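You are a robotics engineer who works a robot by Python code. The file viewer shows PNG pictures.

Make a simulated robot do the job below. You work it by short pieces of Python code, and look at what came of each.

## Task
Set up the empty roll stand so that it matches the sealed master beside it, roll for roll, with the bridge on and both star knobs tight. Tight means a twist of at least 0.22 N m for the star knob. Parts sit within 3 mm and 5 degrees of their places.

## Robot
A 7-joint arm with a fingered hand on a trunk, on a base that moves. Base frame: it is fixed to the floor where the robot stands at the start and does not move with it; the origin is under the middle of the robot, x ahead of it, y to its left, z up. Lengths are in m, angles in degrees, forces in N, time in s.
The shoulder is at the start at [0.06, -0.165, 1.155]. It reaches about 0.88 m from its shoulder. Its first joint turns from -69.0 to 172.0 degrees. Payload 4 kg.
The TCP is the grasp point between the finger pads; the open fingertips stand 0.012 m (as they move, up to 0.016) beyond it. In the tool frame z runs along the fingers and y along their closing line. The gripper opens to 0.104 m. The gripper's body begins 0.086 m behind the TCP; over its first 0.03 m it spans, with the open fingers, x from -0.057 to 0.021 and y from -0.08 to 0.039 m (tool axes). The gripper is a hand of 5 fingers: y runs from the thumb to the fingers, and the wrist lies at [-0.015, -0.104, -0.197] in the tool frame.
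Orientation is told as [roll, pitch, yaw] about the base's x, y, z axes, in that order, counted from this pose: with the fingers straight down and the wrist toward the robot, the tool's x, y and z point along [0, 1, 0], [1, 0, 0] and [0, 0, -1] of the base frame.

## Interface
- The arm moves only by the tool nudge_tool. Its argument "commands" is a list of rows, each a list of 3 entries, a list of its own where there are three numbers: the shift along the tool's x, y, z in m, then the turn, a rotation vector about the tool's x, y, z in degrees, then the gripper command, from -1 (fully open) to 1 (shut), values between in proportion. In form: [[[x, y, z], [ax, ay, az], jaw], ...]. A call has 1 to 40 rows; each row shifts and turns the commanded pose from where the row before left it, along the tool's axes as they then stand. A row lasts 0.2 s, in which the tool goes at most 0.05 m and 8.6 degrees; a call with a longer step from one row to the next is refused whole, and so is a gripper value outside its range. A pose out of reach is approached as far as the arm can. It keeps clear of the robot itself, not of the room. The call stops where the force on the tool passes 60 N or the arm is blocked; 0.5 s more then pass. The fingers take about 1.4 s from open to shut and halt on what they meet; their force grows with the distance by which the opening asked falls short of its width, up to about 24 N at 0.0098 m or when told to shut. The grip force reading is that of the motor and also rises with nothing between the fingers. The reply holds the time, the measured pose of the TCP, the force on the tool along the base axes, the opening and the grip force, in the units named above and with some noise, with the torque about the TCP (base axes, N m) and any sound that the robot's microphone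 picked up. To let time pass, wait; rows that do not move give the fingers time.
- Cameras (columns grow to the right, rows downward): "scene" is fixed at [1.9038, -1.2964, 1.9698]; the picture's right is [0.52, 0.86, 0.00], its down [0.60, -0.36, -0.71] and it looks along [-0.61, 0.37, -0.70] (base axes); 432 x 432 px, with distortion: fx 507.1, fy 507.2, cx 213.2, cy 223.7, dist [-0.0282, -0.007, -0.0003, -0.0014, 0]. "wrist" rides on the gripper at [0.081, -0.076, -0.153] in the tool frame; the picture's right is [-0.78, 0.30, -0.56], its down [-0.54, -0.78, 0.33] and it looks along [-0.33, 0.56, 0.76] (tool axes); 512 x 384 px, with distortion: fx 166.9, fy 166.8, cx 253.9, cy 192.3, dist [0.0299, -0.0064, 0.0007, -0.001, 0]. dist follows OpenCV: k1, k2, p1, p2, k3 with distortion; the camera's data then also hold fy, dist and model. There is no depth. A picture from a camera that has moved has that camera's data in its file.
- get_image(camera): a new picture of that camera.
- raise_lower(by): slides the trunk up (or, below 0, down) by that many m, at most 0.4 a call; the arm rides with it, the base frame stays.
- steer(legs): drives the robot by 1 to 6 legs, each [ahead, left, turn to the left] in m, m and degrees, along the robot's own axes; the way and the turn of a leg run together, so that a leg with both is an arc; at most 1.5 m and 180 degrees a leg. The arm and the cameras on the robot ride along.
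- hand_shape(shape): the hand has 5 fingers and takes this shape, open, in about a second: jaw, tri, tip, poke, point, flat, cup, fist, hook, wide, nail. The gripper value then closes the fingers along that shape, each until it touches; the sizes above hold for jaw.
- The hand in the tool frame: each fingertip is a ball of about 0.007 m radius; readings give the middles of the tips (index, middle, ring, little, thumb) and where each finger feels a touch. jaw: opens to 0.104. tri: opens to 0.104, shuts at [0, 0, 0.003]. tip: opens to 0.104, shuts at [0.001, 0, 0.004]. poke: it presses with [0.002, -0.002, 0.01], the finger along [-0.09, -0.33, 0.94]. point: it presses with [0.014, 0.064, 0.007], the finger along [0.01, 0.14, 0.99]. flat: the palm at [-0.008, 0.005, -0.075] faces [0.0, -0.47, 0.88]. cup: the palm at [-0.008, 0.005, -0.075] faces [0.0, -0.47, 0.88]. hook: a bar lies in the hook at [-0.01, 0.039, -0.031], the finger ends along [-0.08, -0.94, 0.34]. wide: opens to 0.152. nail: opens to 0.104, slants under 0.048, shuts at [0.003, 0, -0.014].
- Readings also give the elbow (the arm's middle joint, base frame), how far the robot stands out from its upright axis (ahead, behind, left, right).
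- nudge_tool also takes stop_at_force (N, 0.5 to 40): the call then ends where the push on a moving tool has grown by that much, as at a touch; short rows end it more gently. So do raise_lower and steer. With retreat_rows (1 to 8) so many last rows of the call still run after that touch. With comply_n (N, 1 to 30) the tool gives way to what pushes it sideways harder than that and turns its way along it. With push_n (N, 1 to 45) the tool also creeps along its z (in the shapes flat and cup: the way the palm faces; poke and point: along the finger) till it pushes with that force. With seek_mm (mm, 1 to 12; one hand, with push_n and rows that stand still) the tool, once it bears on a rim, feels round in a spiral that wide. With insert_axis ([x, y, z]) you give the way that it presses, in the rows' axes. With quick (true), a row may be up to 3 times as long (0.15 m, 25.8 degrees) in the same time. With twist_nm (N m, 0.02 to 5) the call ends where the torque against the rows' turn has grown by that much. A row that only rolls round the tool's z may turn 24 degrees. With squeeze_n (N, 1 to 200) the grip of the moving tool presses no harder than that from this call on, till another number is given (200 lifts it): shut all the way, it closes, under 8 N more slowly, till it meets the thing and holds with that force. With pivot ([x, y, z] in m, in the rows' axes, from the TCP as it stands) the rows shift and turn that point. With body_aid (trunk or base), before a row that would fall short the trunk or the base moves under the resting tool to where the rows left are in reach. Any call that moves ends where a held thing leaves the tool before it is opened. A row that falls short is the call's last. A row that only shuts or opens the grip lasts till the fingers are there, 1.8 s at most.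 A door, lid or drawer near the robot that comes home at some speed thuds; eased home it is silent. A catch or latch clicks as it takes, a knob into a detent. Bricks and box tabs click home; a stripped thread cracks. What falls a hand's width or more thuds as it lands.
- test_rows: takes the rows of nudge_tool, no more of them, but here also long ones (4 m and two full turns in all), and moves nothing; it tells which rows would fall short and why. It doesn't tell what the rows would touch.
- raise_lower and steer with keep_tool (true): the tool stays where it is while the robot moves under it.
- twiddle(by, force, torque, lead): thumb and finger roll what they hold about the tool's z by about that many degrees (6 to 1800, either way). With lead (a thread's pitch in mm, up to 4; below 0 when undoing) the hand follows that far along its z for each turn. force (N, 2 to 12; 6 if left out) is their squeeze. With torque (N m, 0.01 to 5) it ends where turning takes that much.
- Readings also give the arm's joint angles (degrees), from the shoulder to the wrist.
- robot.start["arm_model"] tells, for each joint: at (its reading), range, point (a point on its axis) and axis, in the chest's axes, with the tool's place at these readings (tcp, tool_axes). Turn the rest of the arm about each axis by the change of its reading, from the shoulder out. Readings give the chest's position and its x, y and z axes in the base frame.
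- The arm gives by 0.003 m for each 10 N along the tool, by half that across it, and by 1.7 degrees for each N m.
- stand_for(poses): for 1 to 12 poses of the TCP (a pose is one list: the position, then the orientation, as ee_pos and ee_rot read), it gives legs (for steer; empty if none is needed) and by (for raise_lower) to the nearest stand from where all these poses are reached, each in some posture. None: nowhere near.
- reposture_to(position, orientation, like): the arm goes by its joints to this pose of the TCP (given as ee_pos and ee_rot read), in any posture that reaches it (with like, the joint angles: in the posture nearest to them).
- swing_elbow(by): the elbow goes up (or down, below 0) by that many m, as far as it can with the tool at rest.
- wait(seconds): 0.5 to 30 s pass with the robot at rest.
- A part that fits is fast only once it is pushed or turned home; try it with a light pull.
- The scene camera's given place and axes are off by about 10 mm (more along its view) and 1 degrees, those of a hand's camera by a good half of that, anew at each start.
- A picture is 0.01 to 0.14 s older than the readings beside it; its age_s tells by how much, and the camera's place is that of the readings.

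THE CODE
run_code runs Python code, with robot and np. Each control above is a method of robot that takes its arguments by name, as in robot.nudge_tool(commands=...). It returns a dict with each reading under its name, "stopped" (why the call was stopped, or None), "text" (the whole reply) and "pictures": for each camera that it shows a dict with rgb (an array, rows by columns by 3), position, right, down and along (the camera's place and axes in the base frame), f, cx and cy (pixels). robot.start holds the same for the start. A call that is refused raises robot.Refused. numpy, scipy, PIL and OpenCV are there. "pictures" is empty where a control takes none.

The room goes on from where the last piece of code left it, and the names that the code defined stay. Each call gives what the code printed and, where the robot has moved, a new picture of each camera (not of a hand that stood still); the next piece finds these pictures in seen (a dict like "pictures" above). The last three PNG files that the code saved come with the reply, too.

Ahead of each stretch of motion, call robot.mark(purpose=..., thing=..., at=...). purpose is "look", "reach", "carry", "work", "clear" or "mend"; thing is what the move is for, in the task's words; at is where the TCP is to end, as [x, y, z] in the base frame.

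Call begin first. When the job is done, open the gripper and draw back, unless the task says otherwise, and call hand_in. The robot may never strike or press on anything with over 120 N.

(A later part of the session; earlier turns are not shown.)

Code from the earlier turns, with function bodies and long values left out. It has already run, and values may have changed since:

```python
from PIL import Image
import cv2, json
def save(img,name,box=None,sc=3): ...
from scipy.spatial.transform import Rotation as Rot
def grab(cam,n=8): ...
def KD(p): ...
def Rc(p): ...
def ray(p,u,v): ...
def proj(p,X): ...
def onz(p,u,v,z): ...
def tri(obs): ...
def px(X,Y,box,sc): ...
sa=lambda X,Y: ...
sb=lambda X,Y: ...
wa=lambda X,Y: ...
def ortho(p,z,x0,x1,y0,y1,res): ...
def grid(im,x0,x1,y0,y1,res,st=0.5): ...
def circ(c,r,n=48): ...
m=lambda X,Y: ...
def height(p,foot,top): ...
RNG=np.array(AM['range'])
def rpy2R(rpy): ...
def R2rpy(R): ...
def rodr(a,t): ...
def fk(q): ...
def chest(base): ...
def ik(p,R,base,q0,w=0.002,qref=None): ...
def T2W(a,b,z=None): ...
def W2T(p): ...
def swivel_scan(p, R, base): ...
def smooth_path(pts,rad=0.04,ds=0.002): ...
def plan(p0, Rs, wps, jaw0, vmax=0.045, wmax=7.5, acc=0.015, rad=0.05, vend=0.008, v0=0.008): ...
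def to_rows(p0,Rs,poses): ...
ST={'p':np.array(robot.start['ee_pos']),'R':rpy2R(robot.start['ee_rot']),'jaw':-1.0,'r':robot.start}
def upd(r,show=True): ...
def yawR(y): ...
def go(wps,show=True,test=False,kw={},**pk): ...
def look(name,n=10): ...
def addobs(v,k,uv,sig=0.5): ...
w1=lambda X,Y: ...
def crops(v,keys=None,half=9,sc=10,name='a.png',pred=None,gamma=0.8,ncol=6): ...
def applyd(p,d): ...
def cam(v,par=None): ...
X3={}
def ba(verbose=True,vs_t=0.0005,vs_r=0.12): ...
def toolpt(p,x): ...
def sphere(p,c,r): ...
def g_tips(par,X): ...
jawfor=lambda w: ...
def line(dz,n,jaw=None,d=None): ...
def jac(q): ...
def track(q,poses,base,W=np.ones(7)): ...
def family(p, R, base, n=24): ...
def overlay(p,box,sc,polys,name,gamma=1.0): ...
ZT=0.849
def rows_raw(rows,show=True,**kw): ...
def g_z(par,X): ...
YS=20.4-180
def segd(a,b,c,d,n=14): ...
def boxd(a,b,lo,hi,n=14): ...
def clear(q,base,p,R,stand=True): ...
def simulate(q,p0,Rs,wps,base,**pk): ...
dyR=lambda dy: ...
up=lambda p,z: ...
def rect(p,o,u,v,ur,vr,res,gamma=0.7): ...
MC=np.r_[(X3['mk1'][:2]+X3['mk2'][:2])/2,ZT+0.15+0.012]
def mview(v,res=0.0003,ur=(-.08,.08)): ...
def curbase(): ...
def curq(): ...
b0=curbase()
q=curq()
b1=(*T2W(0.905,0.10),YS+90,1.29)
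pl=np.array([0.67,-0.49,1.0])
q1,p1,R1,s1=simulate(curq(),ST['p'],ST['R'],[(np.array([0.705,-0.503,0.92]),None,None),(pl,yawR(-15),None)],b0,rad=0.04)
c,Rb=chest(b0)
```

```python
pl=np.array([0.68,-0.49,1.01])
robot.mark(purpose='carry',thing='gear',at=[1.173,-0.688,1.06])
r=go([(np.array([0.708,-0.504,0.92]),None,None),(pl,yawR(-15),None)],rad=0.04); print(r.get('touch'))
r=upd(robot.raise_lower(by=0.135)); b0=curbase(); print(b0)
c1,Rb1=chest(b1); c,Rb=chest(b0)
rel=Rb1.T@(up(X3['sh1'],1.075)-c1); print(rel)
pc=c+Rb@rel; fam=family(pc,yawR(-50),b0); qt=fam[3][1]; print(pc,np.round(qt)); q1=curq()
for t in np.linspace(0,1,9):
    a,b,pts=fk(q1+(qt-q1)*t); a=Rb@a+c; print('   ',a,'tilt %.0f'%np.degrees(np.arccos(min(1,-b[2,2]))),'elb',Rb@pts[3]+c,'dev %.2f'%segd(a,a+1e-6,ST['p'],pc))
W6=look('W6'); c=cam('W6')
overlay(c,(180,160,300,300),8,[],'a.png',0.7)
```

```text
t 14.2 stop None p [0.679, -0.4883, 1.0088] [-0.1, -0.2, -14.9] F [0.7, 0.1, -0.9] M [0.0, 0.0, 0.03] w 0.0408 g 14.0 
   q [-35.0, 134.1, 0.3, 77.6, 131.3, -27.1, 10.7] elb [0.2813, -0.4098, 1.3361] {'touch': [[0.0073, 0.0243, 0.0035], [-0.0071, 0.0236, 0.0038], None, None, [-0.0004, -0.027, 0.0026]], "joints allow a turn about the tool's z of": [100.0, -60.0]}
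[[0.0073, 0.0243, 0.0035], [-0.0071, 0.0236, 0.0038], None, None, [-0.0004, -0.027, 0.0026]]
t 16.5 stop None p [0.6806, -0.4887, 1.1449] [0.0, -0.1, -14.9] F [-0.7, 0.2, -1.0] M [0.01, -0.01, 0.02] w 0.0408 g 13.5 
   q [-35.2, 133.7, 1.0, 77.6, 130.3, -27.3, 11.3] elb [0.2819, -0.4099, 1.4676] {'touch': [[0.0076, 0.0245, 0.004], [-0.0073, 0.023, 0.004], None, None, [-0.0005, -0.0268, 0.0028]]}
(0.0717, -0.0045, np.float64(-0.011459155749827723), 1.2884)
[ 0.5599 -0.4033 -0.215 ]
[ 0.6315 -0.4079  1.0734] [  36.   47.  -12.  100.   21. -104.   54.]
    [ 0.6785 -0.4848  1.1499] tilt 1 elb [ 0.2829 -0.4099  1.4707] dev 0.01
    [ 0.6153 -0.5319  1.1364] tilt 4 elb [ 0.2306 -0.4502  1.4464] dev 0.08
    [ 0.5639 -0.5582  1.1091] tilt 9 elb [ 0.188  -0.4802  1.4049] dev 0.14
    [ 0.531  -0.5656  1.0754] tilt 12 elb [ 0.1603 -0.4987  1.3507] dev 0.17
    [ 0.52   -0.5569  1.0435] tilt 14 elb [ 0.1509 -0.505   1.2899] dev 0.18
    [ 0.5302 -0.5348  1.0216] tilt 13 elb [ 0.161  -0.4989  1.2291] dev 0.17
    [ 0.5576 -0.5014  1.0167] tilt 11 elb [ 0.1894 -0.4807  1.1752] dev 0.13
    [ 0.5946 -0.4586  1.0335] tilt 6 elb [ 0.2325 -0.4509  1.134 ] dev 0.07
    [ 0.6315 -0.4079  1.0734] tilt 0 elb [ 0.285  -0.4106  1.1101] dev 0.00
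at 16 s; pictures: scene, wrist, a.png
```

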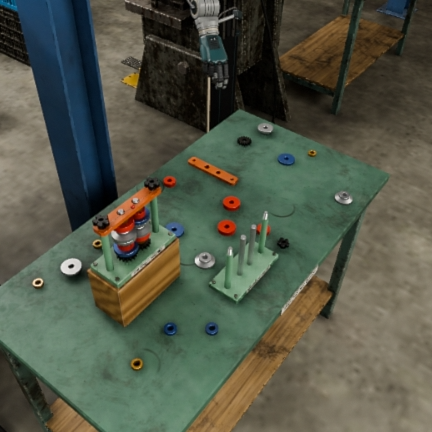

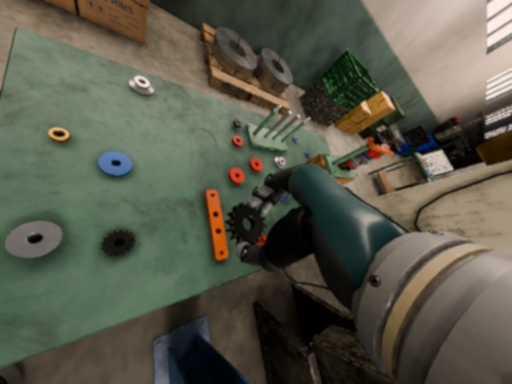

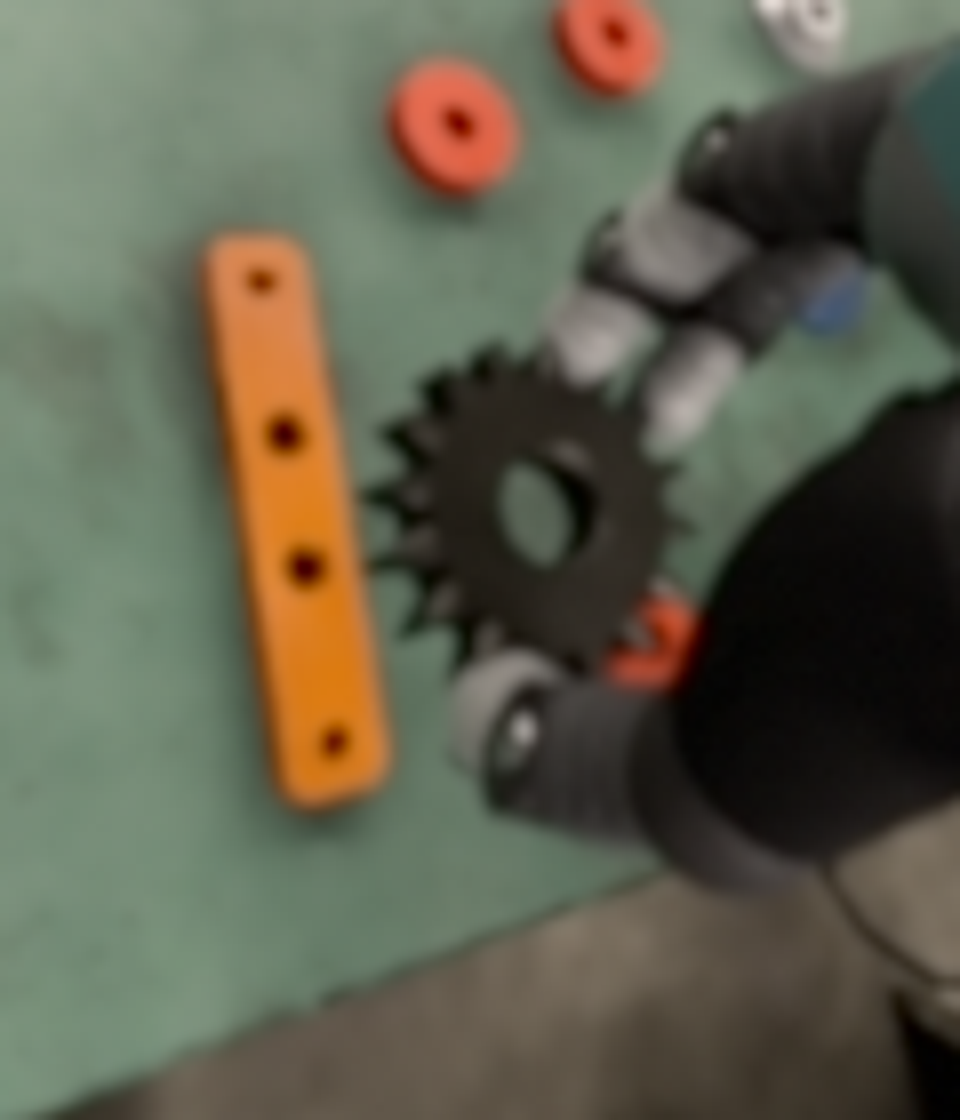

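```python
c=cam('W6'); print(ST['r']['fingertips'])
for uv in[(211,86),(206,40),(288,118),(145,42),(75,14),(325,128)]: x=onz(c,*uv,0); print(uv,x,W2T(x))
r=upd(robot.reposture_to(position=[float(a) for a in pc+[0,0,0.005]],orientation=[0,0,-50],like=[float(a) for a in qt])); print(r.get('touch'))
W7=look('W7')
```

```text
[[0.0086, 0.0271, 0.0038], [-0.0095, 0.0261, 0.0042], [-0.0248, -0.0051, -0.0647], [-0.0362, -0.0061, -0.0698], [-0.0003, -0.0303, 0.0032]]
(211, 86) [ 2.53   -0.4997  0.    ] [1.8391 0.9568]
(206, 40) [ 3.2668 -0.2833  0.    ] [2.6051 1.0108]
(288, 118) [ 2.9435 -1.7078  0.    ] [1.8055 2.2333]
(145, 42) [2.5288 0.1504 0.    ] [2.0645 0.3471]
(75, 14) [2.3351 0.5578 0.    ] [ 2.025  -0.1023]
(325, 128) [ 3.4447 -2.7383  0.    ] [1.9161 3.3739]
Traceback (most recent call last):
  File "code27", line 4, in <module>
    r=upd(robot.reposture_to(position=[float(a) for a in pc+[0,0,0.005]],orientation=[0,0,-50],like=[float(a) for a in qt])); print(r.get('touch'))
          ~~~~~~~~~~~~~~~~~~^^^^^^^^^^^^^^^^^^^^^^^^^^^^^^^^^^^^^^^^^^^^^^^^^^^^^^^^^^^^^^^^^^^^^^^^^^^^^^^^^^^^^^^^^^^^^^^
Refused: it found no way there; nothing moved
at 16 s; pictures: scene, wrist
```

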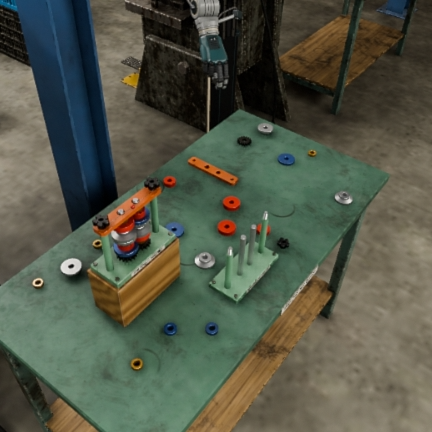

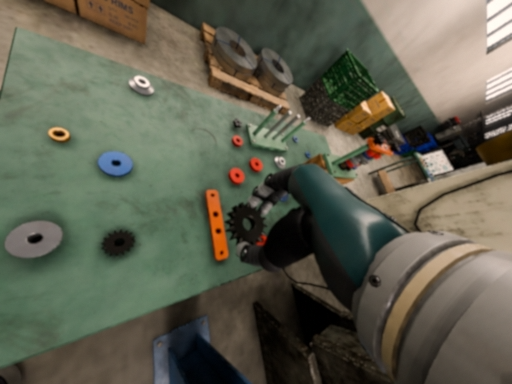

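```python
c,Rb=chest(b0); q1=curq(); res=[]
for rel in((0.56,-0.40),(0.52,-0.45),(0.48,-0.45),(0.48,-0.40)):
  for z in(1.075,1.05):
    for yw in(-50,-35):
        pc=np.array([rel[0]+b0[0],rel[1]+b0[1],z]); fam=family(pc,yawR(yw),b0)
        for f in fam[2:6]:
            A=np.array([Rb@fk(q1+(f[1]-q1)*t)[0]+c for t in np.linspace(0,1,13)])
            res.append((round(z-A[:,2].min(),3),round(max(segd(a,a+1e-6,ST['p'],pc) for a in A),3),rel,z,yw,f[0],np.round(f[1])))
for x in sorted(res,key=lambda x:x[0])[:40]: print(*x)
```

```text
0.008 0.046 (0.48, -0.45) 1.05 -35 75 [  1.  74.   4. 111.  47. -78.  55.]
0.009 0.061 (0.48, -0.45) 1.05 -35 30 [  14.   39.   20.  111.   23. -100.   24.]
0.011 0.05 (0.48, -0.45) 1.05 -35 60 [  4.  62.   9. 111.  40. -86.  46.]
0.012 0.111 (0.52, -0.45) 1.05 -35 75 [ 24.  73. -19. 103.  47. -77.  55.]
0.012 0.04 (0.48, -0.45) 1.075 -35 75 [  3.  76.   4. 111.  50. -80.  55.]
0.012 0.055 (0.48, -0.45) 1.05 -35 45 [  9.  51.  15. 111.  32. -94.  36.]
0.014 0.099 (0.52, -0.45) 1.05 -35 30 [ 21.  39.  13. 103.  21. -97.  25.]
0.015 0.098 (0.52, -0.45) 1.05 -35 60 [ 18.  62.  -4. 103.  39. -85.  46.]
0.015 0.074 (0.48, -0.45) 1.05 -50 75 [ 14.  74. -10. 111.  42. -88.  71.]
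0.016 0.097 (0.52, -0.45) 1.05 -35 45 [ 18.  51.   6. 103.  31. -92.  36.]
0.016 0.059 (0.48, -0.45) 1.075 -35 30 [  17.   41.   19.  111.   24. -103.   25.]
0.016 0.045 (0.48, -0.45) 1.075 -35 60 [  7.  64.   9. 111.  43. -89.  46.]
0.017 0.108 (0.52, -0.45) 1.075 -35 75 [ 29.  75. -22. 104.  49. -79.  54.]
0.018 0.052 (0.48, -0.45) 1.075 -35 45 [ 12.  53.  14. 111.  34. -97.  36.]
0.019 0.07 (0.48, -0.45) 1.075 -50 75 [ 18.  76. -12. 111.  45. -90.  70.]
0.019 0.076 (0.48, -0.45) 1.05 -50 30 [  17.   38.   15.  111.   13. -105.   37.]
0.019 0.069 (0.48, -0.45) 1.05 -50 60 [ 12.  62.   1. 111.  33. -95.  61.]
0.019 0.09 (0.48, -0.4) 1.05 -35 75 [ 12.  73.  -9. 117.  44. -83.  63.]
0.02 0.094 (0.52, -0.45) 1.075 -35 60 [ 21.  64.  -5. 104.  42. -87.  46.]
0.021 0.071 (0.48, -0.45) 1.05 -50 45 [  13.   50.    9.  111.   24. -101.   50.]
0.022 0.096 (0.52, -0.45) 1.075 -35 30 [  24.   41.   13.  104.   22. -100.   25.]
0.022 0.093 (0.52, -0.45) 1.075 -35 45 [ 21.  52.   5. 104.  33. -95.  36.]
0.022 0.134 (0.52, -0.45) 1.05 -50 75 [ 34.  72. -30. 103.  42. -86.  70.]
0.023 0.088 (0.48, -0.4) 1.075 -35 75 [ 16.  75. -10. 117.  47. -85.  62.]
0.024 0.117 (0.52, -0.45) 1.05 -50 60 [ 24.  61. -11. 103.  33. -94.  61.]
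0.025 0.114 (0.52, -0.45) 1.05 -50 30 [  24.   38.    9.  103.   11. -103.   38.]
0.025 0.066 (0.48, -0.45) 1.075 -50 60 [ 15.  64.   0. 111.  36. -98.  61.]
0.025 0.087 (0.48, -0.4) 1.05 -35 60 [ 10.  61.   2. 117.  37. -91.  53.]
0.026 0.113 (0.52, -0.45) 1.05 -50 45 [ 23.  49.   0. 103.  22. -99.  50.]
0.027 0.076 (0.48, -0.45) 1.075 -50 30 [  20.   40.   15.  111.   14. -109.   37.]
0.027 0.07 (0.48, -0.45) 1.075 -50 45 [  17.   52.    8.  111.   26. -104.   50.]
0.028 0.119 (0.48, -0.4) 1.05 -50 75 [ 25.  72. -23. 116.  40. -93.  78.]
0.029 0.132 (0.52, -0.45) 1.075 -50 75 [ 40.  73. -33. 103.  44. -88.  70.]
0.029 0.094 (0.48, -0.4) 1.05 -35 30 [  15.   37.   15.  117.   19. -104.   30.]
0.029 0.09 (0.48, -0.4) 1.05 -35 45 [ 11.  49.   8. 117.  29. -98.  42.]
0.03 0.085 (0.48, -0.4) 1.075 -35 60 [ 13.  63.   1. 117.  40. -94.  53.]
0.031 0.115 (0.52, -0.45) 1.075 -50 60 [ 28.  62. -12. 103.  35. -96.  60.]
0.032 0.114 (0.52, -0.45) 1.075 -50 30 [  27.   40.    8.  103.   13. -106.   38.]
0.033 0.112 (0.52, -0.45) 1.075 -50 45 [  26.   51.   -1.  103.   24. -102.   50.]
0.034 0.118 (0.48, -0.4) 1.075 -50 75 [ 30.  74. -25. 116.  43. -95.  77.]
at 16 s; pictures: none, as the robot has not moved
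```

```python
pc=np.array([0.52+b0[0],-0.45+b0[1],1.075])
r=upd(robot.reposture_to(position=[float(a) for a in pc],orientation=[0,0,-50],like=[26,51,-1,103,24,-102,50])); print(r.get('touch'))
W7=look('W7')
def leg(a,b):
    th=np.radians(b[2]-a[2]); c_,s_=np.cos(np.radians(a[2])),np.sin(np.radians(a[2])); d=np.array([[c_,s_],[-s_,c_]])@(np.array(b[:2])-a[:2])
    if abs(th)>1e-6:
        V=np.array([[np.sin(th),-(1-np.cos(th))],[1-np.cos(th),np.sin(th)]])/th; d=np.linalg.solve(V,d)
    return [float(d[0]),float(d[1]),float(np.degrees(th))]
A=(*T2W(0.55,-0.42),0.0); Bq=(*T2W(0.94,-0.17),YS+90)
legs=[leg(curbase()[:3],A),leg(A,Bq)]; print(legs)
if r['stopped'] is None and r['gripper_width']>0.03:
    r=upd(robot.steer(legs=legs)); b=curbase(); print(b,W2T(b),r['robot x, y, heading'],r.get('touch'))
    W8=look('W8')
```

```text
Traceback (most recent call last):
  File "code29", line 3, in <module>
    r=upd(robot.reposture_to(position=[float(a) for a in pc],orientation=[0,0,-50],like=[26,51,-1,103,24,-102,50])); print(r.get('touch'))
          ~~~~~~~~~~~~~~~~~~^^^^^^^^^^^^^^^^^^^^^^^^^^^^^^^^^^^^^^^^^^^^^^^^^^^^^^^^^^^^^^^^^^^^^^^^^^^^^^^^^^^^^^
Refused: it found no way there; nothing moved
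at 16 s; pictures: scene, wrist
```

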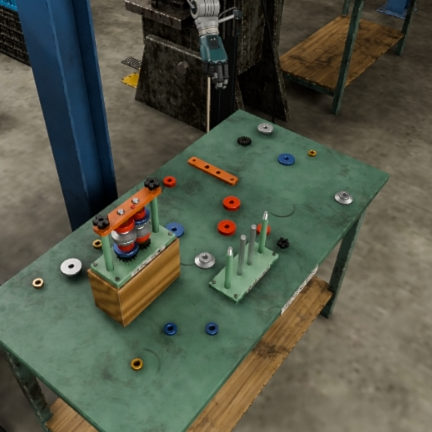

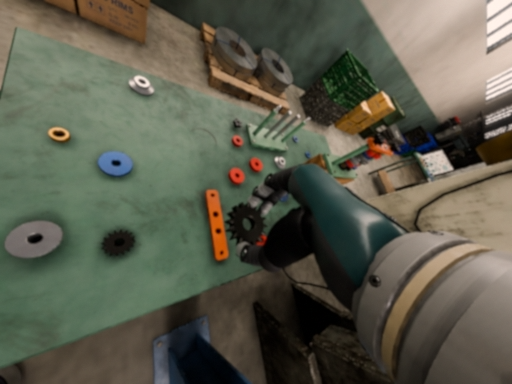

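```python
cands=[((0.52,-0.45),1.075,-35,[21,52,5,104,33,-95,36]),((0.48,-0.45),1.075,-50,[15,64,0,111,36,-98,61]),((0.48,-0.45),1.075,-35,[12,53,14,111,34,-97,36]),((0.48,-0.45),1.075,-35,[3,76,4,111,50,-80,55])]
for rel,z,yw,like in cands:
    try:
        r=upd(robot.reposture_to(position=[rel[0]+b0[0],rel[1]+b0[1],z],orientation=[0,0,yw],like=like)); print('ok',rel,z,yw,r.get('touch')); break
    except robot.Refused as e: print(rel,z,yw,e)
```

```text
(0.52, -0.45) 1.075 -35 it found no way there; nothing moved
(0.48, -0.45) 1.075 -50 it found no way there; nothing moved
(0.48, -0.45) 1.075 -35 it found no way there; nothing moved
(0.48, -0.45) 1.075 -35 it found no way there; nothing moved
at 16 s; pictures: scene, wrist
```

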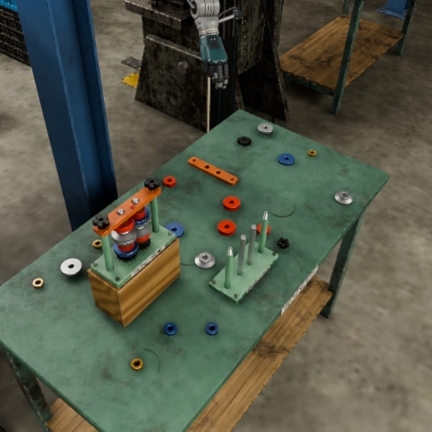

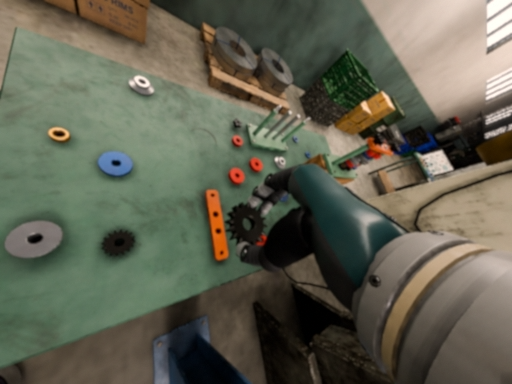

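```python
def leg(a,b):
    th=np.radians(b[2]-a[2]); c_,s_=np.cos(np.radians(a[2])),np.sin(np.radians(a[2])); d=np.array([[c_,s_],[-s_,c_]])@(np.array(b[:2])-a[:2])
    if abs(th)>1e-6:
        V=np.array([[np.sin(th),-(1-np.cos(th))],[1-np.cos(th),np.sin(th)]])/th; d=np.linalg.solve(V,d)
    return [float(d[0]),float(d[1]),float(np.degrees(th))]
A=(*T2W(0.58,-0.44),0.0); Bq=(*T2W(0.95,-0.19),YS+90)
legs=[leg(curbase()[:3],A),leg(A,Bq)]; print(legs)
robot.mark(purpose='carry',thing='gear',at=[1.173,-0.688,1.06])
r=upd(robot.steer(legs=legs)); b=curbase(); print(b,W2T(b),r['robot x, y, heading'],r.get('touch'),W2T(ST['p']))
W8=look('W8'); overlay(cam('W8'),(0,0,512,384),2.5,[X3[k][None] for k in X3],'a.png',0.8)
```

```text
[[0.7912606389520725, 0.375229345419766, 0.011459155749827723], [0.44320296762427935, 0.17149842731997794, -69.6]]
t 25.0 stop None p [1.0345, -0.4683, 1.1448] [0.0, -0.3, -85.1] F [-0.2, -0.1, -0.6] M [-0.03, 0.01, 0.01] w 0.0398 g 14.2 
   q [-35.0, 133.6, 0.8, 77.7, 130.3, -27.3, 11.3] elb [0.9739, -0.0671, 1.4682] {'touch': [[0.007, 0.0237, 0.0038], [-0.0077, 0.0233, 0.0043], None, None, [-0.0017, -0.0274, 0.0029]], 'cut short': 'leg 2'}
(1.2847, 0.2661, np.float64(-70.25675855401346), 1.2889) [ 0.9388 -0.195 ] [1.289, 0.2715, -70.4] [[0.007, 0.0237, 0.0038], [-0.0077, 0.0233, 0.0043], None, None, [-0.0017, -0.0274, 0.0029]] [0.4483 0.4061]
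at 25 s; pictures: scene, wrist, a.png
```

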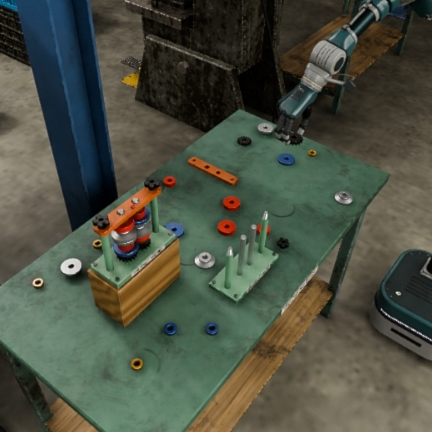

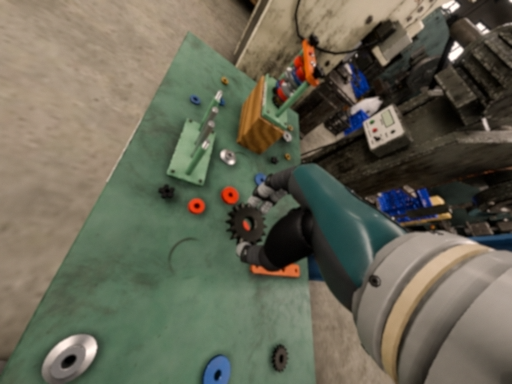

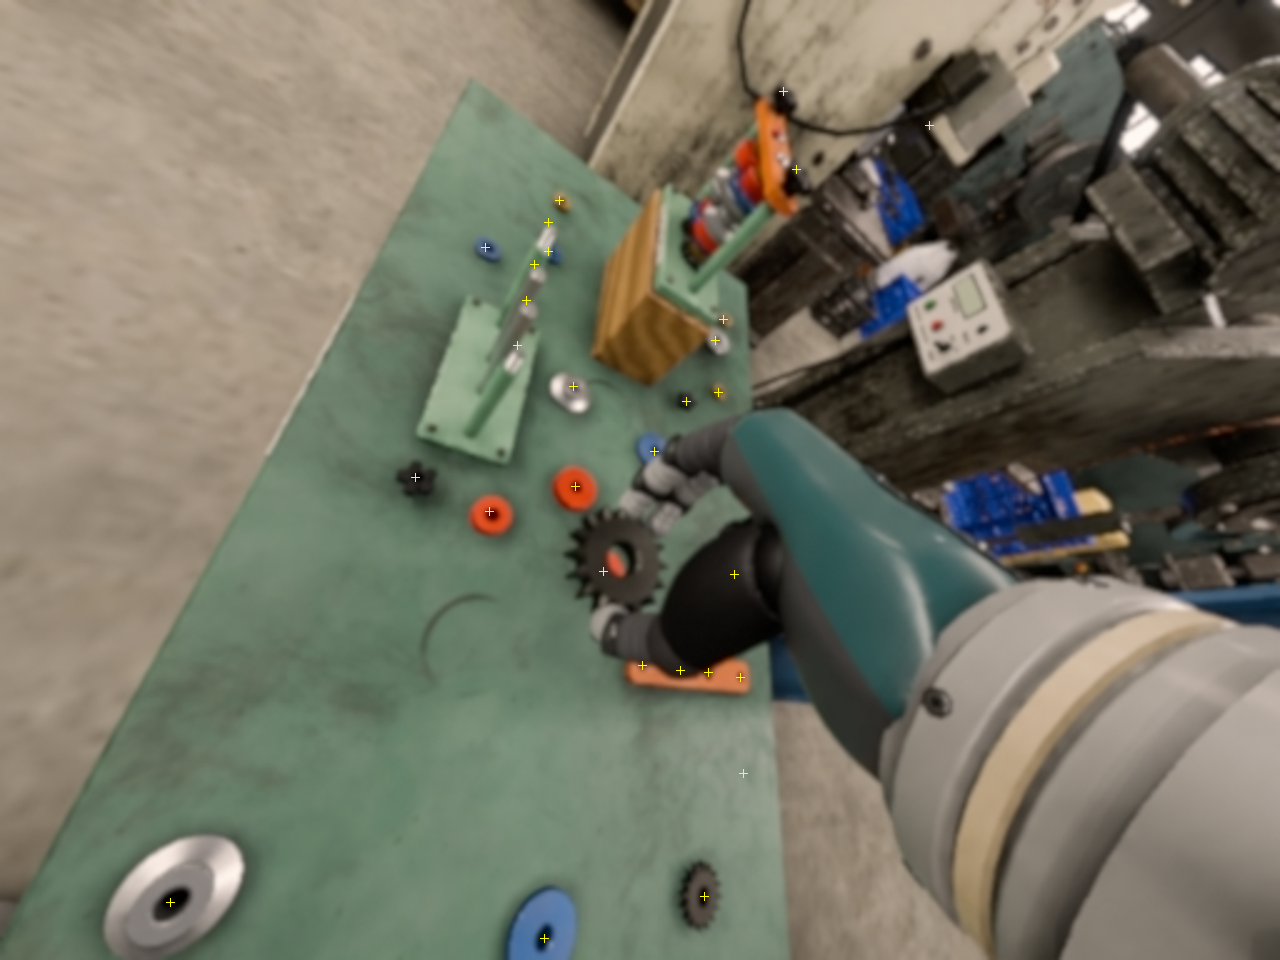

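```python
print(r['text'])
b0=curbase(); c,Rb=chest(b0)
cands=[((0.52,-0.45),1.075,-50,[26,51,-1,103,24,-102,50])]+cands
for rel,z,yw,like in cands:
    pc=c+Rb@np.array([rel[0],rel[1],0]); pc[2]=z
    try:
        r=upd(robot.reposture_to(position=[float(a) for a in pc],orientation=[0,0,float(yw+b0[2])],like=like)); print('ok',rel,z,yw,r.get('touch')); break
    except robot.Refused as e: print(rel,z,yw,e)
```

```text
clock: 25.0
ee_pos: [1.0345, -0.4683, 1.1448]
ee_rot: [0.0, -0.3, -85.1]
wrist_force: [-0.2, -0.1, -0.6]
wrist_torque: [-0.03, 0.01, 0.01]
gripper_width: 0.0398
grasp_force: 14.2
shape: tri
fingertips: [[0.0086, 0.0271, 0.0038], [-0.0095, 0.0261, 0.0042], [-0.0248, -0.0051, -0.0647], [-0.0367, -0.0055, -0.0695], [-0.0007, -0.0305, 0.0031]]
touch: [[0.007, 0.0237, 0.0038], [-0.0077, 0.0233, 0.0043], -, -, [-0.0017, -0.0274, 0.0029]]
joint angles: [-35.0, 133.6, 0.8, 77.7, 130.3, -27.3, 11.3]
elbow: [0.9739, -0.0671, 1.4682]
trunk travel left (down, up): [-0.783, 0.127]
robot x, y, heading: [1.289, 0.2715, -70.4]
stands out: [0.669, 0.24, 0.24, 0.555]
chest position: [1.2847, 0.2661, 1.2889]
chest axes: [[0.3378, -0.9412, -0.0023], [0.9412, 0.3377, 0.0041], [-0.0031, -0.0036, 1.0]]
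cut short: leg 2
(0.52, -0.45) 1.075 -50 it found no way there; nothing moved
(0.52, -0.45) 1.075 -35 it found no way there; nothing moved
(0.48, -0.45) 1.075 -50 it found no way there; nothing moved
(0.48, -0.45) 1.075 -35 it found no way there; nothing moved
(0.48, -0.45) 1.075 -35 it found no way there; nothing moved
at 25 s; pictures: scene, wrist
```

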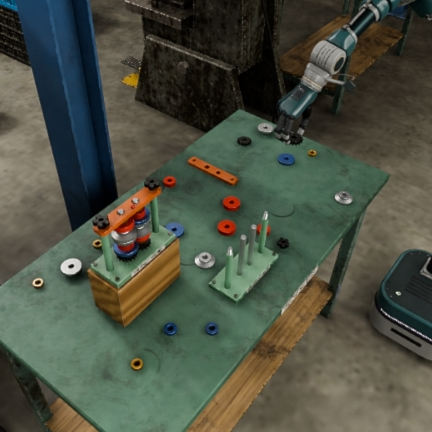

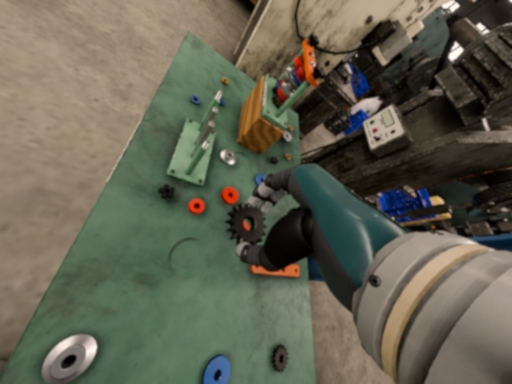

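```python
def nullpath(q,zgoal,step=3.0):
    q=np.array(q,float); p,R,_=fk(q); out=[q.copy()]; prev=None
    for i in range(200):
        a,b,J=jac(q); n=np.linalg.svd(J)[2][-1]
        if prev is None:
            if fk(q+n)[2][3][2]>fk(q)[2][3][2]: n=-n
        elif n@prev<0: n=-n
        prev=n; q=q+step*n
        for it in range(3):
            a,b,J=jac(q); e=np.r_[p-a,Rot.from_matrix(R@b.T).as_rotvec()]; q=q+np.degrees(np.linalg.pinv(J,1e-4)@e)
        out.append(q.copy())
        if fk(q)[2][3][2]<zgoal or (np.minimum(q-RNG[:,0],RNG[:,1]-q).min()<0): break
    return np.array(out)
for rel,z,yw in(((0.52,-0.45),1.075,-50),((0.48,-0.45),1.075,-50),((0.48,-0.45),1.075,-35),((0.46,-0.49),1.075,-35),((0.46,-0.49),1.075,-20),((0.44,-0.49),1.075,-50),((0.44,-0.49),1.1,-40)):
    pc=c+Rb@np.array([rel[0],rel[1],0]); pc[2]=z
    q1,p1,R1,s1=simulate(curq(),ST['p'],ST['R'],[(pc,yawR(yw+b0[2]),None)],b0)
    N=nullpath(q1,-0.2); print(rel,z,yw,s1,'| z0 %.2f'%fk(q1)[2][3][2],len(N),np.round(N[-1]),'elb',fk(N[-1])[2][3],'minj1',N[:,0].min().round(),'min|j6|',np.abs(N[:,5]).min().round())
```

```text
(0.52, -0.45) 1.075 -50 n7 q[-44 170 -31 103 147   0  59] margin -23(j2) step 11 clear (np.float64(0.19), 'h6-post1') | z0 0.23 2 [-44. 171. -31. 103. 145.   0.  61.] elb [ 0.3037 -0.2259  0.2289] minj1 -44.0 min|j6| 0.0
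(0.48, -0.45) 1.075 -50 n7 q[-42 172 -35 111 148   6  57] margin -24(j2) step 11 clear (np.float64(0.193), 'h6-post1') | z0 0.24 2 [-42. 172. -35. 111. 146.   7.  59.] elb [ 0.2955 -0.2179  0.2393] minj1 -42.0 min|j6| 6.0
(0.48, -0.45) 1.075 -35 n6 q[-36 163 -33 111 140  10  43] margin -15(j2) step 9 clear (np.float64(0.193), 'h6-post1') | z0 0.25 2 [-37. 163. -33. 111. 138.  10.  46.] elb [ 0.2653 -0.2694  0.2491] minj1 -37.0 min|j6| 10.0
(0.46, -0.49) 1.075 -35 n6 q[-33 155 -36 109 135   8  39] margin -7(j2) step 10 clear (np.float64(0.195), 'h6-post1') | z0 0.25 2 [-33. 155. -36. 109. 134.   9.  41.] elb [ 0.2384 -0.3124  0.2474] minj1 -33.0 min|j6| 8.0
(0.46, -0.49) 1.075 -20 n6 q[-22 140 -32 106 124   0  23] margin 7(j2) step 8 clear (np.float64(0.195), 'h6-post1') | z0 0.23 20 [-21. 139. -32. 106. 165.   0. -17.] elb [ 0.1673 -0.3885  0.2295] minj1 -22.0 min|j6| 0.0
(0.44, -0.49) 1.075 -50 n7 q[-38 165 -40 113 145  10  51] margin -18(j2) step 10 clear (np.float64(0.195), 'h6-post1') | z0 0.25 2 [-39. 166. -40. 113. 143.  10.  53.] elb [ 0.2755 -0.2565  0.2458] minj1 -39.0 min|j6| 10.0
(0.44, -0.49) 1.1 -40 n6 q[-29 159 -39 113 136   6  43] margin -11(j2) step 10 clear (np.float64(0.198), 'h6-post1') | z0 0.27 2 [-29. 159. -39. 113. 134.   7.  45.] elb [ 0.2241 -0.2936  0.2674] minj1 -29.0 min|j6| 6.0
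at 25 s; pictures: none, as the robot has not moved
```

```python
N=nullpath(curq(),-0.2); print('now',np.round(N[::5]),fk(N[-1])[2][3])
for rel in((0.52,-0.50),(0.48,-0.52),(0.50,-0.47),(0.45,-0.50)):
  for z in(1.145,1.09):
    for yw in(-15,-5):
        pc=c+Rb@np.array([rel[0],rel[1],0]); pc[2]=z
        q1,p1,R1,s1=simulate(curq(),ST['p'],ST['R'],[(pc,yawR(yw+b0[2]),None)],b0)
        N=nullpath(q1,-0.19); print(rel,z,yw,s1[:62],'| z0 %.2f'%fk(q1)[2][3][2],len(N),np.round(N[-1]),'elb',fk(N[-1])[2][3],'minj1',N[:,0].min().round(),'min|j6|',np.abs(N[:,5]).min().round())
```

```text
now [[-35. 134.   1.  78. 130. -27.  11.]
 [-35. 129.   7.  78. 120. -31.  17.]
 [-37. 124.  15.  78. 110. -36.  21.]
 [-40. 119.  24.  78. 102. -41.  23.]
 [-45. 115.  35.  78.  95. -46.  24.]
 [-52. 112.  46.  78.  90. -51.  25.]
 [-60. 110.  58.  78.  86. -54.  24.]] [ 0.1791 -0.476   0.0466]
(0.52, -0.5) 1.145 -15 n4 q[-16 130 -16  92 125 -24  12] margin 14(j2) step 6 clear ( | z0 0.20 52 [-67.  93.  75.  92.  78. -63.  23.] elb [ 0.0974 -0.4988  0.0121] minj1 -67.0 min|j6| 24.0
(0.52, -0.5) 1.145 -5 n4 q[-13 121 -11  89 125 -31  -3] margin 16(j2) step 8 clear ( | z0 0.16 46 [-68.  93.  75.  89.  86. -61.   8.] elb [ 0.0967 -0.4988  0.0117] minj1 -68.0 min|j6| 31.0
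(0.52, -0.5) 1.09 -15 n5 q[-24 129 -17  93 124 -15  14] margin 14(j2) step 5 clear ( | z0 0.19 50 [-68.  93.  66.  93.  76. -54.  26.] elb [ 0.0949 -0.4992  0.0077] minj1 -68.0 min|j6| 15.0
(0.52, -0.5) 1.09 -5 n5 q[-20 119 -10  90 123 -24  -2] margin 15(j2) step 4 clear ( | z0 0.15 42 [-67.  93.  65.  90.  86. -52.   9.] elb [ 0.0941 -0.4992  0.0076] minj1 -67.0 min|j6| 24.0
(0.48, -0.52) 1.145 -15 n5 q[ -6 127 -25  96 124 -24   8] margin 15(j2) step 9 clear ( | z0 0.20 86 [ 163.   97. -147.   96.   74.  -70.   18.] elb [ 0.0664 -0.4994 -0.0327] minj1 -6.0 min|j6| 24.0
(0.48, -0.52) 1.145 -5 n5 q[  0 119 -22  93 125 -32  -7] margin 16(j2) step 11 clear  | z0 0.16 80 [ 163.   97. -147.   93.   82.  -69.    4.] elb [ 0.0666 -0.4995 -0.0319] minj1 -0.0 min|j6| 32.0
(0.48, -0.52) 1.09 -15 n6 q[-14 126 -25  97 122 -15  10] margin 14(j2) step 6 clear ( | z0 0.18 86 [ 156.   99. -148.   97.   71.  -63.   19.] elb [ 0.0575 -0.4981 -0.0441] minj1 -14.0 min|j6| 15.0
(0.48, -0.52) 1.09 -5 n6 q[ -6 116 -23  93 122 -25  -6] margin 15(j2) step 7 clear ( | z0 0.14 78 [ 155.   99. -148.   93.   80.  -61.    4.] elb [ 0.0577 -0.4984 -0.0421] minj1 -6.0 min|j6| 25.0
(0.5, -0.47) 1.145 -15 n5 q[-13 135 -21 101 124 -18  17] margin 11(j2) step 7 clear ( | z0 0.23 64 [-67.  90.  76. 101.  75. -65.  29.] elb [ 0.081  -0.5004  0.0057] minj1 -67.0 min|j6| 18.0
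(0.5, -0.47) 1.145 -5 n5 q[ -8 125 -17  98 124 -26   3] margin 15(j2) step 8 clear ( | z0 0.19 93 [ 157.   90. -148.   98.   82.  -63.   15.] elb [ 0.0787 -0.5005  0.0039] minj1 -8.0 min|j6| 26.0
(0.5, -0.47) 1.09 -15 n5 q[-22 137 -23 102 124  -7  20] margin 10(j2) step 7 clear ( | z0 0.22 101 [ 148.   91. -148.  102.   71.  -57.   32.] elb [ 0.0774 -0.5006 -0.0014] minj1 -22.0 min|j6| 7.0
(0.5, -0.47) 1.09 -5 n5 q[-16 124 -18  99 121 -17   5] margin 15(j2) step 6 clear ( | z0 0.18 89 [ 148.   91. -147.   99.   80.  -55.   16.] elb [ 0.0749 -0.5007 -0.0051] minj1 -16.0 min|j6| 17.0
(0.45, -0.5) 1.145 -15 n6 q[ -1 131 -32 104 123 -20  11] margin 14(j2) step 8 clear ( | z0 0.22 85 [ 172.  109. -145.  104.   65.  -84.   16.] elb [ 0.0623 -0.4866 -0.0977] minj1 -1.0 min|j6| 20.0
(0.45, -0.5) 1.145 -5 n6 q[  7 123 -31 101 124 -28  -5] margin 15(j2) step 11 clear  | z0 0.18 78 [ 172.  108. -144.  101.   72.  -82.    5.] elb [ 0.0615 -0.4871 -0.0961] minj1 7.0 min|j6| 28.0
(0.45, -0.5) 1.09 -15 n6 q[-10 131 -33 105 121  -9  14] margin 14(j2) step 8 clear ( | z0 0.21 89 [ 169.  114. -147.  105.   61.  -79.   15.] elb [ 0.0508 -0.4756 -0.1283] minj1 -10.0 min|j6| 9.0
(0.45, -0.5) 1.09 -5 n6 q[  0 120 -32 102 122 -20  -3] margin 15(j2) step 9 clear ( | z0 0.17 81 [ 172.  116. -147.  102.   66.  -80.    2.] elb [ 0.0562 -0.4718 -0.1376] minj1 0.0 min|j6| 20.0
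at 25 s; pictures: none, as the robot has not moved
```

```python
def relp(x,y,z): 
    p=c+Rb@np.array([x,y,0]); p[2]=z; return p
for zg in(0.10,0.075,0.06):
    qn=nullpath(curq(),zg)[-1]
    for mid,ym in(((0.40,-0.46,1.13),-5),((0.45,-0.47,1.12),-10),((0.35,-0.44,1.15),0),((0.45,-0.45,1.075),-10),((0.38,-0.42,1.08),-10),((0.48,-0.47,1.15),0)):
        q1,p1,R1,s1=simulate(qn,ST['p'],ST['R'],[(relp(*mid),yawR(ym+b0[2]),None)],b0)
        N=nullpath(q1,-0.21); q2=N[-1]
        q3,p3,R3,s3=simulate(q2,p1,R1,[(relp(0.56,-0.42,1.075),yawR(-50+b0[2]),None)],b0)
        print(zg,np.round(qn),mid,ym,s1[:58],'|sw %.2f'%(fk(q2)[2][3][2]-fk(q1)[2][3][2]),np.round(q2),'|',s3[:58])
```

```text
0.1 [-45. 115.  35.  78.  95. -46.  24.] (0.4, -0.46, 1.13) -5 n7 q[-26  65  52 115  72 -83  10] margin 22(j1) step 12 cl |sw -0.10 [   7.   48.   42.  115.   55. -107.   -2.] | n9 q[  34   39   -2   98   12 -105   43] margin 8(j6) step
0.1 [-45. 115.  35.  78.  95. -46.  24.] (0.45, -0.47, 1.12) -10 n6 q[-25  75  42 108  70 -74  18] margin 22(j1) step 11 cl |sw -0.14 [  16.   47.   31.  108.   46. -104.    0.] | n8 q[  34   36    1   98    9 -106   40] margin 9(j6) step
0.1 [-45. 115.  35.  78.  95. -46.  24.] (0.35, -0.44, 1.15) 0 n8 q[-25  59  61 122  76 -94   5] margin 21(j6) step 12 cl |sw -0.07 [   2.   48.   51.  122.   65. -113.   -2.] | n9 q[  34   42   -5   98   16 -104   47] margin 3(j6) step
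0.1 [-45. 115.  35.  78.  95. -46.  24.] (0.45, -0.45, 1.075) -10 n6 q[-30  74  38 112  66 -67  23] margin 21(j1) step 11 cl |sw -0.14 [  4.  49.  29. 112.  50. -93.   7.] | n8 q[  34   42   -4   98   15 -104   46] margin 10(j6) ste
0.1 [-45. 115.  35.  78.  95. -46.  24.] (0.38, -0.42, 1.08) -10 n8 q[-33  60  50 126  62 -80  21] margin 17(j4) step 11 cl |sw -0.07 [-13.  48.  43. 126.  55. -94.  12.] | n8 q[  35   48  -11   98   22 -102   53] margin 12(j6) ste
0.1 [-45. 115.  35.  78.  95. -46.  24.] (0.48, -0.47, 1.15) 0 n5 q[-25  85  39 100  83 -68   7] margin 22(j1) step 9 cle |sw -0.18 [  36.   37.   31.  100.   35. -115.  -20.] | n9 q[  36   22   13   98   -8 -106   25] margin 0(j6) step
0.075 [-53. 112.  49.  78.  89. -51.  25.] (0.4, -0.46, 1.13) -5 n7 q[-40  69  61 115  75 -77  12] margin 13(j1) step 9 cle |sw -0.13 [   7.   48.   42.  115.   55. -107.   -2.] | n9 q[  34   39   -2   98   12 -105   44] margin 8(j6) step
0.075 [-53. 112.  49.  78.  89. -51.  25.] (0.45, -0.47, 1.12) -10 n6 q[-42  78  54 108  73 -69  20] margin 13(j1) step 8 cle |sw -0.17 [  15.   47.   31.  108.   47. -104.    0.] | n8 q[  34   36    1   98    9 -106   40] margin 9(j6) step
0.075 [-53. 112.  49.  78.  89. -51.  25.] (0.35, -0.44, 1.15) 0 n8 q[-38  62  68 122  80 -86   6] margin 13(j1) step 9 cle |sw -0.10 [   0.   49.   52.  122.   65. -112.   -2.] | n9 q[  34   43   -6   98   17 -104   48] margin 4(j6) step
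0.075 [-53. 112.  49.  78.  89. -51.  25.] (0.45, -0.45, 1.075) -10 n6 q[-46  78  50 112  68 -62  26] margin 13(j1) step 8 cle |sw -0.17 [  4.  49.  29. 112.  50. -93.   7.] | n8 q[  34   42   -4   98   15 -104   46] margin 10(j6) ste
0.075 [-53. 112.  49.  78.  89. -51.  25.] (0.38, -0.42, 1.08) -10 n8 q[-46  64  57 126  65 -72  25] margin 13(j1) step 8 cle |sw -0.11 [-13.  48.  43. 126.  55. -94.  12.] | n8 q[  35   48  -11   98   22 -102   52] margin 12(j6) ste
0.075 [-53. 112.  49.  78.  89. -51.  25.] (0.48, -0.47, 1.15) 0 n5 q[-41  86  53 100  85 -66   7] margin 13(j1) step 8 cle |sw -0.19 [  37.   36.   32.  100.   34. -116.  -21.] | n9 q[  36   21   14   98   -9 -105   23] margin 0(j6) step
0.06 [-60. 110.  58.  78.  86. -54.  24.] (0.4, -0.46, 1.13) -5 n7 q[-50  71  67 115  77 -73  13] margin 7(j1) step 8 clea |sw -0.15 [   7.   48.   42.  115.   55. -107.   -2.] | n9 q[  34   39   -2   98   12 -105   44] margin 9(j6) step
0.06 [-60. 110.  58.  78.  86. -54.  24.] (0.45, -0.47, 1.12) -10 n6 q[-51  80  62 108  74 -66  21] margin 6(j1) step 8 clea |sw -0.18 [  16.   46.   32.  108.   46. -104.   -0.] | n8 q[  34   35    2   98    8 -106   39] margin 9(j6) step
0.06 [-60. 110.  58.  78.  86. -54.  24.] (0.35, -0.44, 1.15) 0 n8 q[-47  63  74 122  82 -82   7] margin 7(j1) step 8 clea |sw -0.12 [   0.   49.   52.  122.   65. -112.   -2.] | n9 q[  34   43   -6   98   17 -104   48] margin 4(j6) step
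0.06 [-60. 110.  58.  78.  86. -54.  24.] (0.45, -0.45, 1.075) -10 n6 q[-56  80  58 112  69 -59  27] margin 6(j1) step 8 clea |sw -0.18 [  4.  48.  29. 112.  49. -94.   6.] | n8 q[  34   41   -4   98   14 -105   45] margin 10(j6) ste
0.06 [-60. 110.  58.  78.  86. -54.  24.] (0.38, -0.42, 1.08) -10 n8 q[-55  66  63 126  66 -68  27] margin 6(j1) step 8 clea |sw -0.14 [-13.  48.  43. 126.  55. -94.  12.] | n8 q[  35   48  -11   98   22 -102   52] margin 12(j6) ste
0.06 [-60. 110.  58.  78.  86. -54.  24.] (0.48, -0.47, 1.15) 0 n5 q[-50  86  62 100  86 -65   7] margin 7(j1) step 7 clea |sw -0.20 [  36.   36.   32.  100.   35. -116.  -20.] | n9 q[  36   21   14   98   -8 -106   24] margin 0(j6) step
at 25 s; pictures: none, as the robot has not moved
```

```python
for zg in(0.115,0.10):
    qn=nullpath(curq(),zg)[-1]
    for mids in([((0.40,-0.44,1.10),-10),((0.40,-0.33,1.06),-20)],[((0.38,-0.42,1.08),-10)],[((0.38,-0.40,1.10),-5),((0.44,-0.32,1.075),-15)],[((0.42,-0.38,1.10),-5),((0.52,-0.32,1.075),-15)]):
        q1,p1,R1,s1=simulate(qn,ST['p'],ST['R'],[(relp(*m),yawR(y+b0[2]),None) for m,y in mids]+[(relp(0.56,-0.41,1.075),yawR(-50+b0[2]),None)],b0,rad=0.06)
        print(zg,mids,s1,fk(q1)[2][3])
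```

```text
0.115 [((0.4, -0.44, 1.1), -10), ((0.4, -0.33, 1.06), -20)] n13 q[ 40  56 -23  99  30 -99  62] margin 11(j4) step 24 clear (np.float64(0.197), 'h6-post1') [ 0.2013 -0.4368 -0.1391]
0.115 [((0.38, -0.42, 1.08), -10)] n13 q[-45 124  24  99  69 -58  96] margin 20(j1) step 23 clear (np.float64(0.195), 'h6-post1') [ 0.2124 -0.4366  0.1286]
0.115 [((0.38, -0.4, 1.1), -5), ((0.44, -0.32, 1.075), -15)] n14 q[ 41  56 -25  99  31 -99  63] margin 14(j4) step 27 clear (np.float64(0.196), 'h6-post1') [ 0.2003 -0.4397 -0.1344]
0.115 [((0.42, -0.38, 1.1), -5), ((0.52, -0.32, 1.075), -15)] n14 q[-46 123  25  99  68 -59  95] margin 20(j1) step 23 clear (np.float64(0.194), 'h6-post1') [ 0.2109 -0.4396  0.1238]
0.1 [((0.4, -0.44, 1.1), -10), ((0.4, -0.33, 1.06), -20)] n13 q[-47 122  28  99  67 -61  95] margin 11(j4) step 19 clear (np.float64(0.197), 'h6-post1') [ 0.2087 -0.4441  0.116 ]
0.1 [((0.38, -0.42, 1.08), -10)] n13 q[-48 121  30  99  67 -62  94] margin 17(j1) step 16 clear (np.float64(0.195), 'h6-post1') [ 0.2074 -0.4467  0.111 ]
0.1 [((0.38, -0.4, 1.1), -5), ((0.44, -0.32, 1.075), -15)] n14 q[-48 121  29  99  67 -62  94] margin 14(j4) step 19 clear (np.float64(0.196), 'h6-post1') [ 0.2075 -0.4465  0.1116]
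0.1 [((0.42, -0.38, 1.1), -5), ((0.52, -0.32, 1.075), -15)] n14 q[-49 120  31  99  66 -63  94] margin 16(j1) step 19 clear (np.float64(0.194), 'h6-post1') [ 0.2062 -0.449   0.1065]
at 25 s; pictures: none, as the robot has not moved
```

```python
robot.mark(purpose='carry',thing='gear',at=[1.173,-0.688,1.06])
r=upd(robot.swing_elbow(by=-0.08))
q1,p1,R1,s1=simulate(curq(),ST['p'],ST['R'],[(relp(0.44,-0.45,1.085),yawR(-10+b0[2]),None)],b0); print(s1)
if q1[1]<85:
    r=go([(relp(0.44,-0.45,1.085),yawR(-10+b0[2]),None)])
    dz=(b0[3]-0.215)-r['elbow'][2]; print(dz)
    if r['joint angles'][1]<85: r=upd(robot.swing_elbow(by=float(dz)))
```

```text
t 26.3 stop None p [1.0342, -0.469, 1.1432] [-0.1, -0.3, -85.2] F [0.7, -0.3, -1.4] M [-0.01, -0.02, -0.01] w 0.0398 g 14.5 
   q [-44.6, 116.0, 33.4, 77.6, 95.9, -45.6, 24.4] elb [0.9142, -0.0595, 1.3892] {'touch': [[0.0082, 0.0241, 0.0042], [-0.0067, 0.0228, 0.0042], None, None, [-0.0013, -0.0268, 0.0031]]}
n7 q[-27  71  40 113  65 -72  21] margin 22(j1) step 10 clear (np.float64(0.193), 'h6-post1')
t 28.3 stop None p [1.0096, -0.2991, 1.0871] [0.0, 0.1, -80.3] F [-0.4, -0.2, -1.7] M [0.01, 0.05, -0.03] w 0.0397 g 14.1 
   q [-25.1, 70.9, 38.7, 113.8, 64.9, -73.3, 21.7] elb [0.8385, 0.0741, 1.1925] {'touch': [[0.0068, 0.0242, 0.0038], [-0.0064, 0.0228, 0.004], None, None, [-0.001, -0.0267, 0.0025]], "joints allow a turn about the tool's z of": [180.0, -180.0]}
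-0.11860000000000004
t 29.8 stop None p [1.0087, -0.2983, 1.0863] [0.2, 0.2, -80.4] F [-0.1, -0.1, -1.6] M [0.0, 0.04, 0.02] w 0.0394 g 14.3 
   q [4.7, 48.8, 31.4, 113.8, 49.6, -96.7, 6.7] elb [0.9153, 0.0364, 1.0735] {'touch': [[0.0068, 0.0239, 0.0036], [-0.0074, 0.0226, 0.0046], None, None, [-0.0017, -0.0262, 0.0029]]}
at 30 s; pictures: scene, wrist
```

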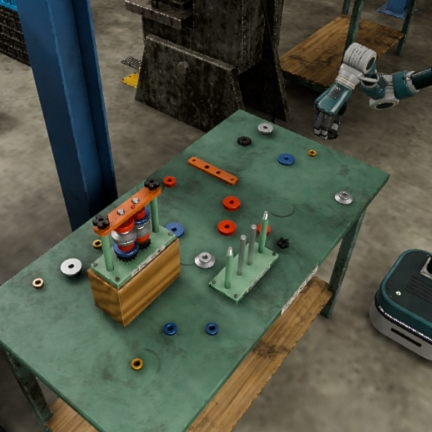

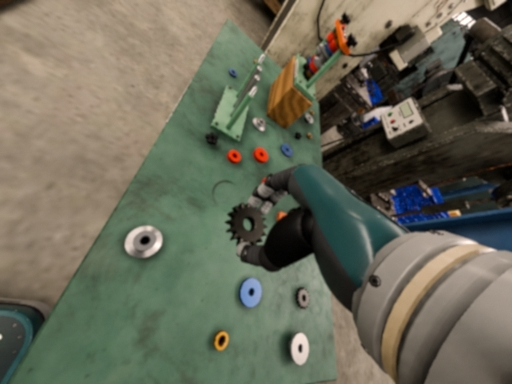

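```python
W9=look('W9')
def topview(c,X,half=0.04,res=0.00025,gamma=1.0):
    return rect(c,np.array(X),np.array([1.,0,0]),np.array([0,1.,0]),(-half,half),(-half,half),res,gamma)
def hole(c,X,rh=0.007,ring=(0.0095,0.0125),search=0.004):
    X=np.array(X,float); res=0.00025
    for it in range(6):
        im=topview(c,X,0.02,res).astype(float); n=im.shape[0]; U,V=np.meshgrid(np.arange(im.shape[1])*res-0.02,0.02-np.arange(n)*res); Rr=np.hypot(U,V)
        ref=np.median(im[(Rr>ring[0])&(Rr<ring[1])],0); d=np.linalg.norm(im-ref,axis=2); m=Rr<(ring[0]+0.001 if it else ring[0]+0.002)
        w=np.clip(d/np.percentile(d[Rr<rh],60),0,1); w=np.clip((w-0.3)/0.5,0,1)*m
        X[:2]+=[(w*U).sum()/w.sum(),(w*V).sum()/w.sum()]
    return X
def autoobs(v,keys,sig=0.4):
    c=cam(v)
    for k in keys:
        X=hole(c,X3[k],*( (0.0045,(0.0075,0.011)) if k in('br_a','br_d') else (0.007,)))
        addobs(v,k,proj(c,X)[0],sig)
autoobs('W9',['coneB','brass1','blue1','gear1','coneA','redS1','redL2']); autoobs('W8',['coneB','blue1','gear1','redS1','redL2']); autoobs('W6',['coneA','gear1','blue1','brass1','coneB','br_a','br_b','br_c','br_d','redL1','redL2','redS1'])
crops('W9',['coneB','brass1','blue1','gear1','coneA','redS1','redL2','knob1','coneC','blue2','knob2','blueS','brass4','brass2','coneD','mk1','mk2','post1'],name='a.png')
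crops('W8',['coneB','blue1','gear1','redS1','redL2','knob1','coneC','knob2','blueS','brass4','brass2','coneD','mk1','mk2','post1','sh1','sh2','post2'],name='b.png')
crops('W6',name='c.png')
```

```text
at 30 s; pictures: a.png, b.png, c.png
```

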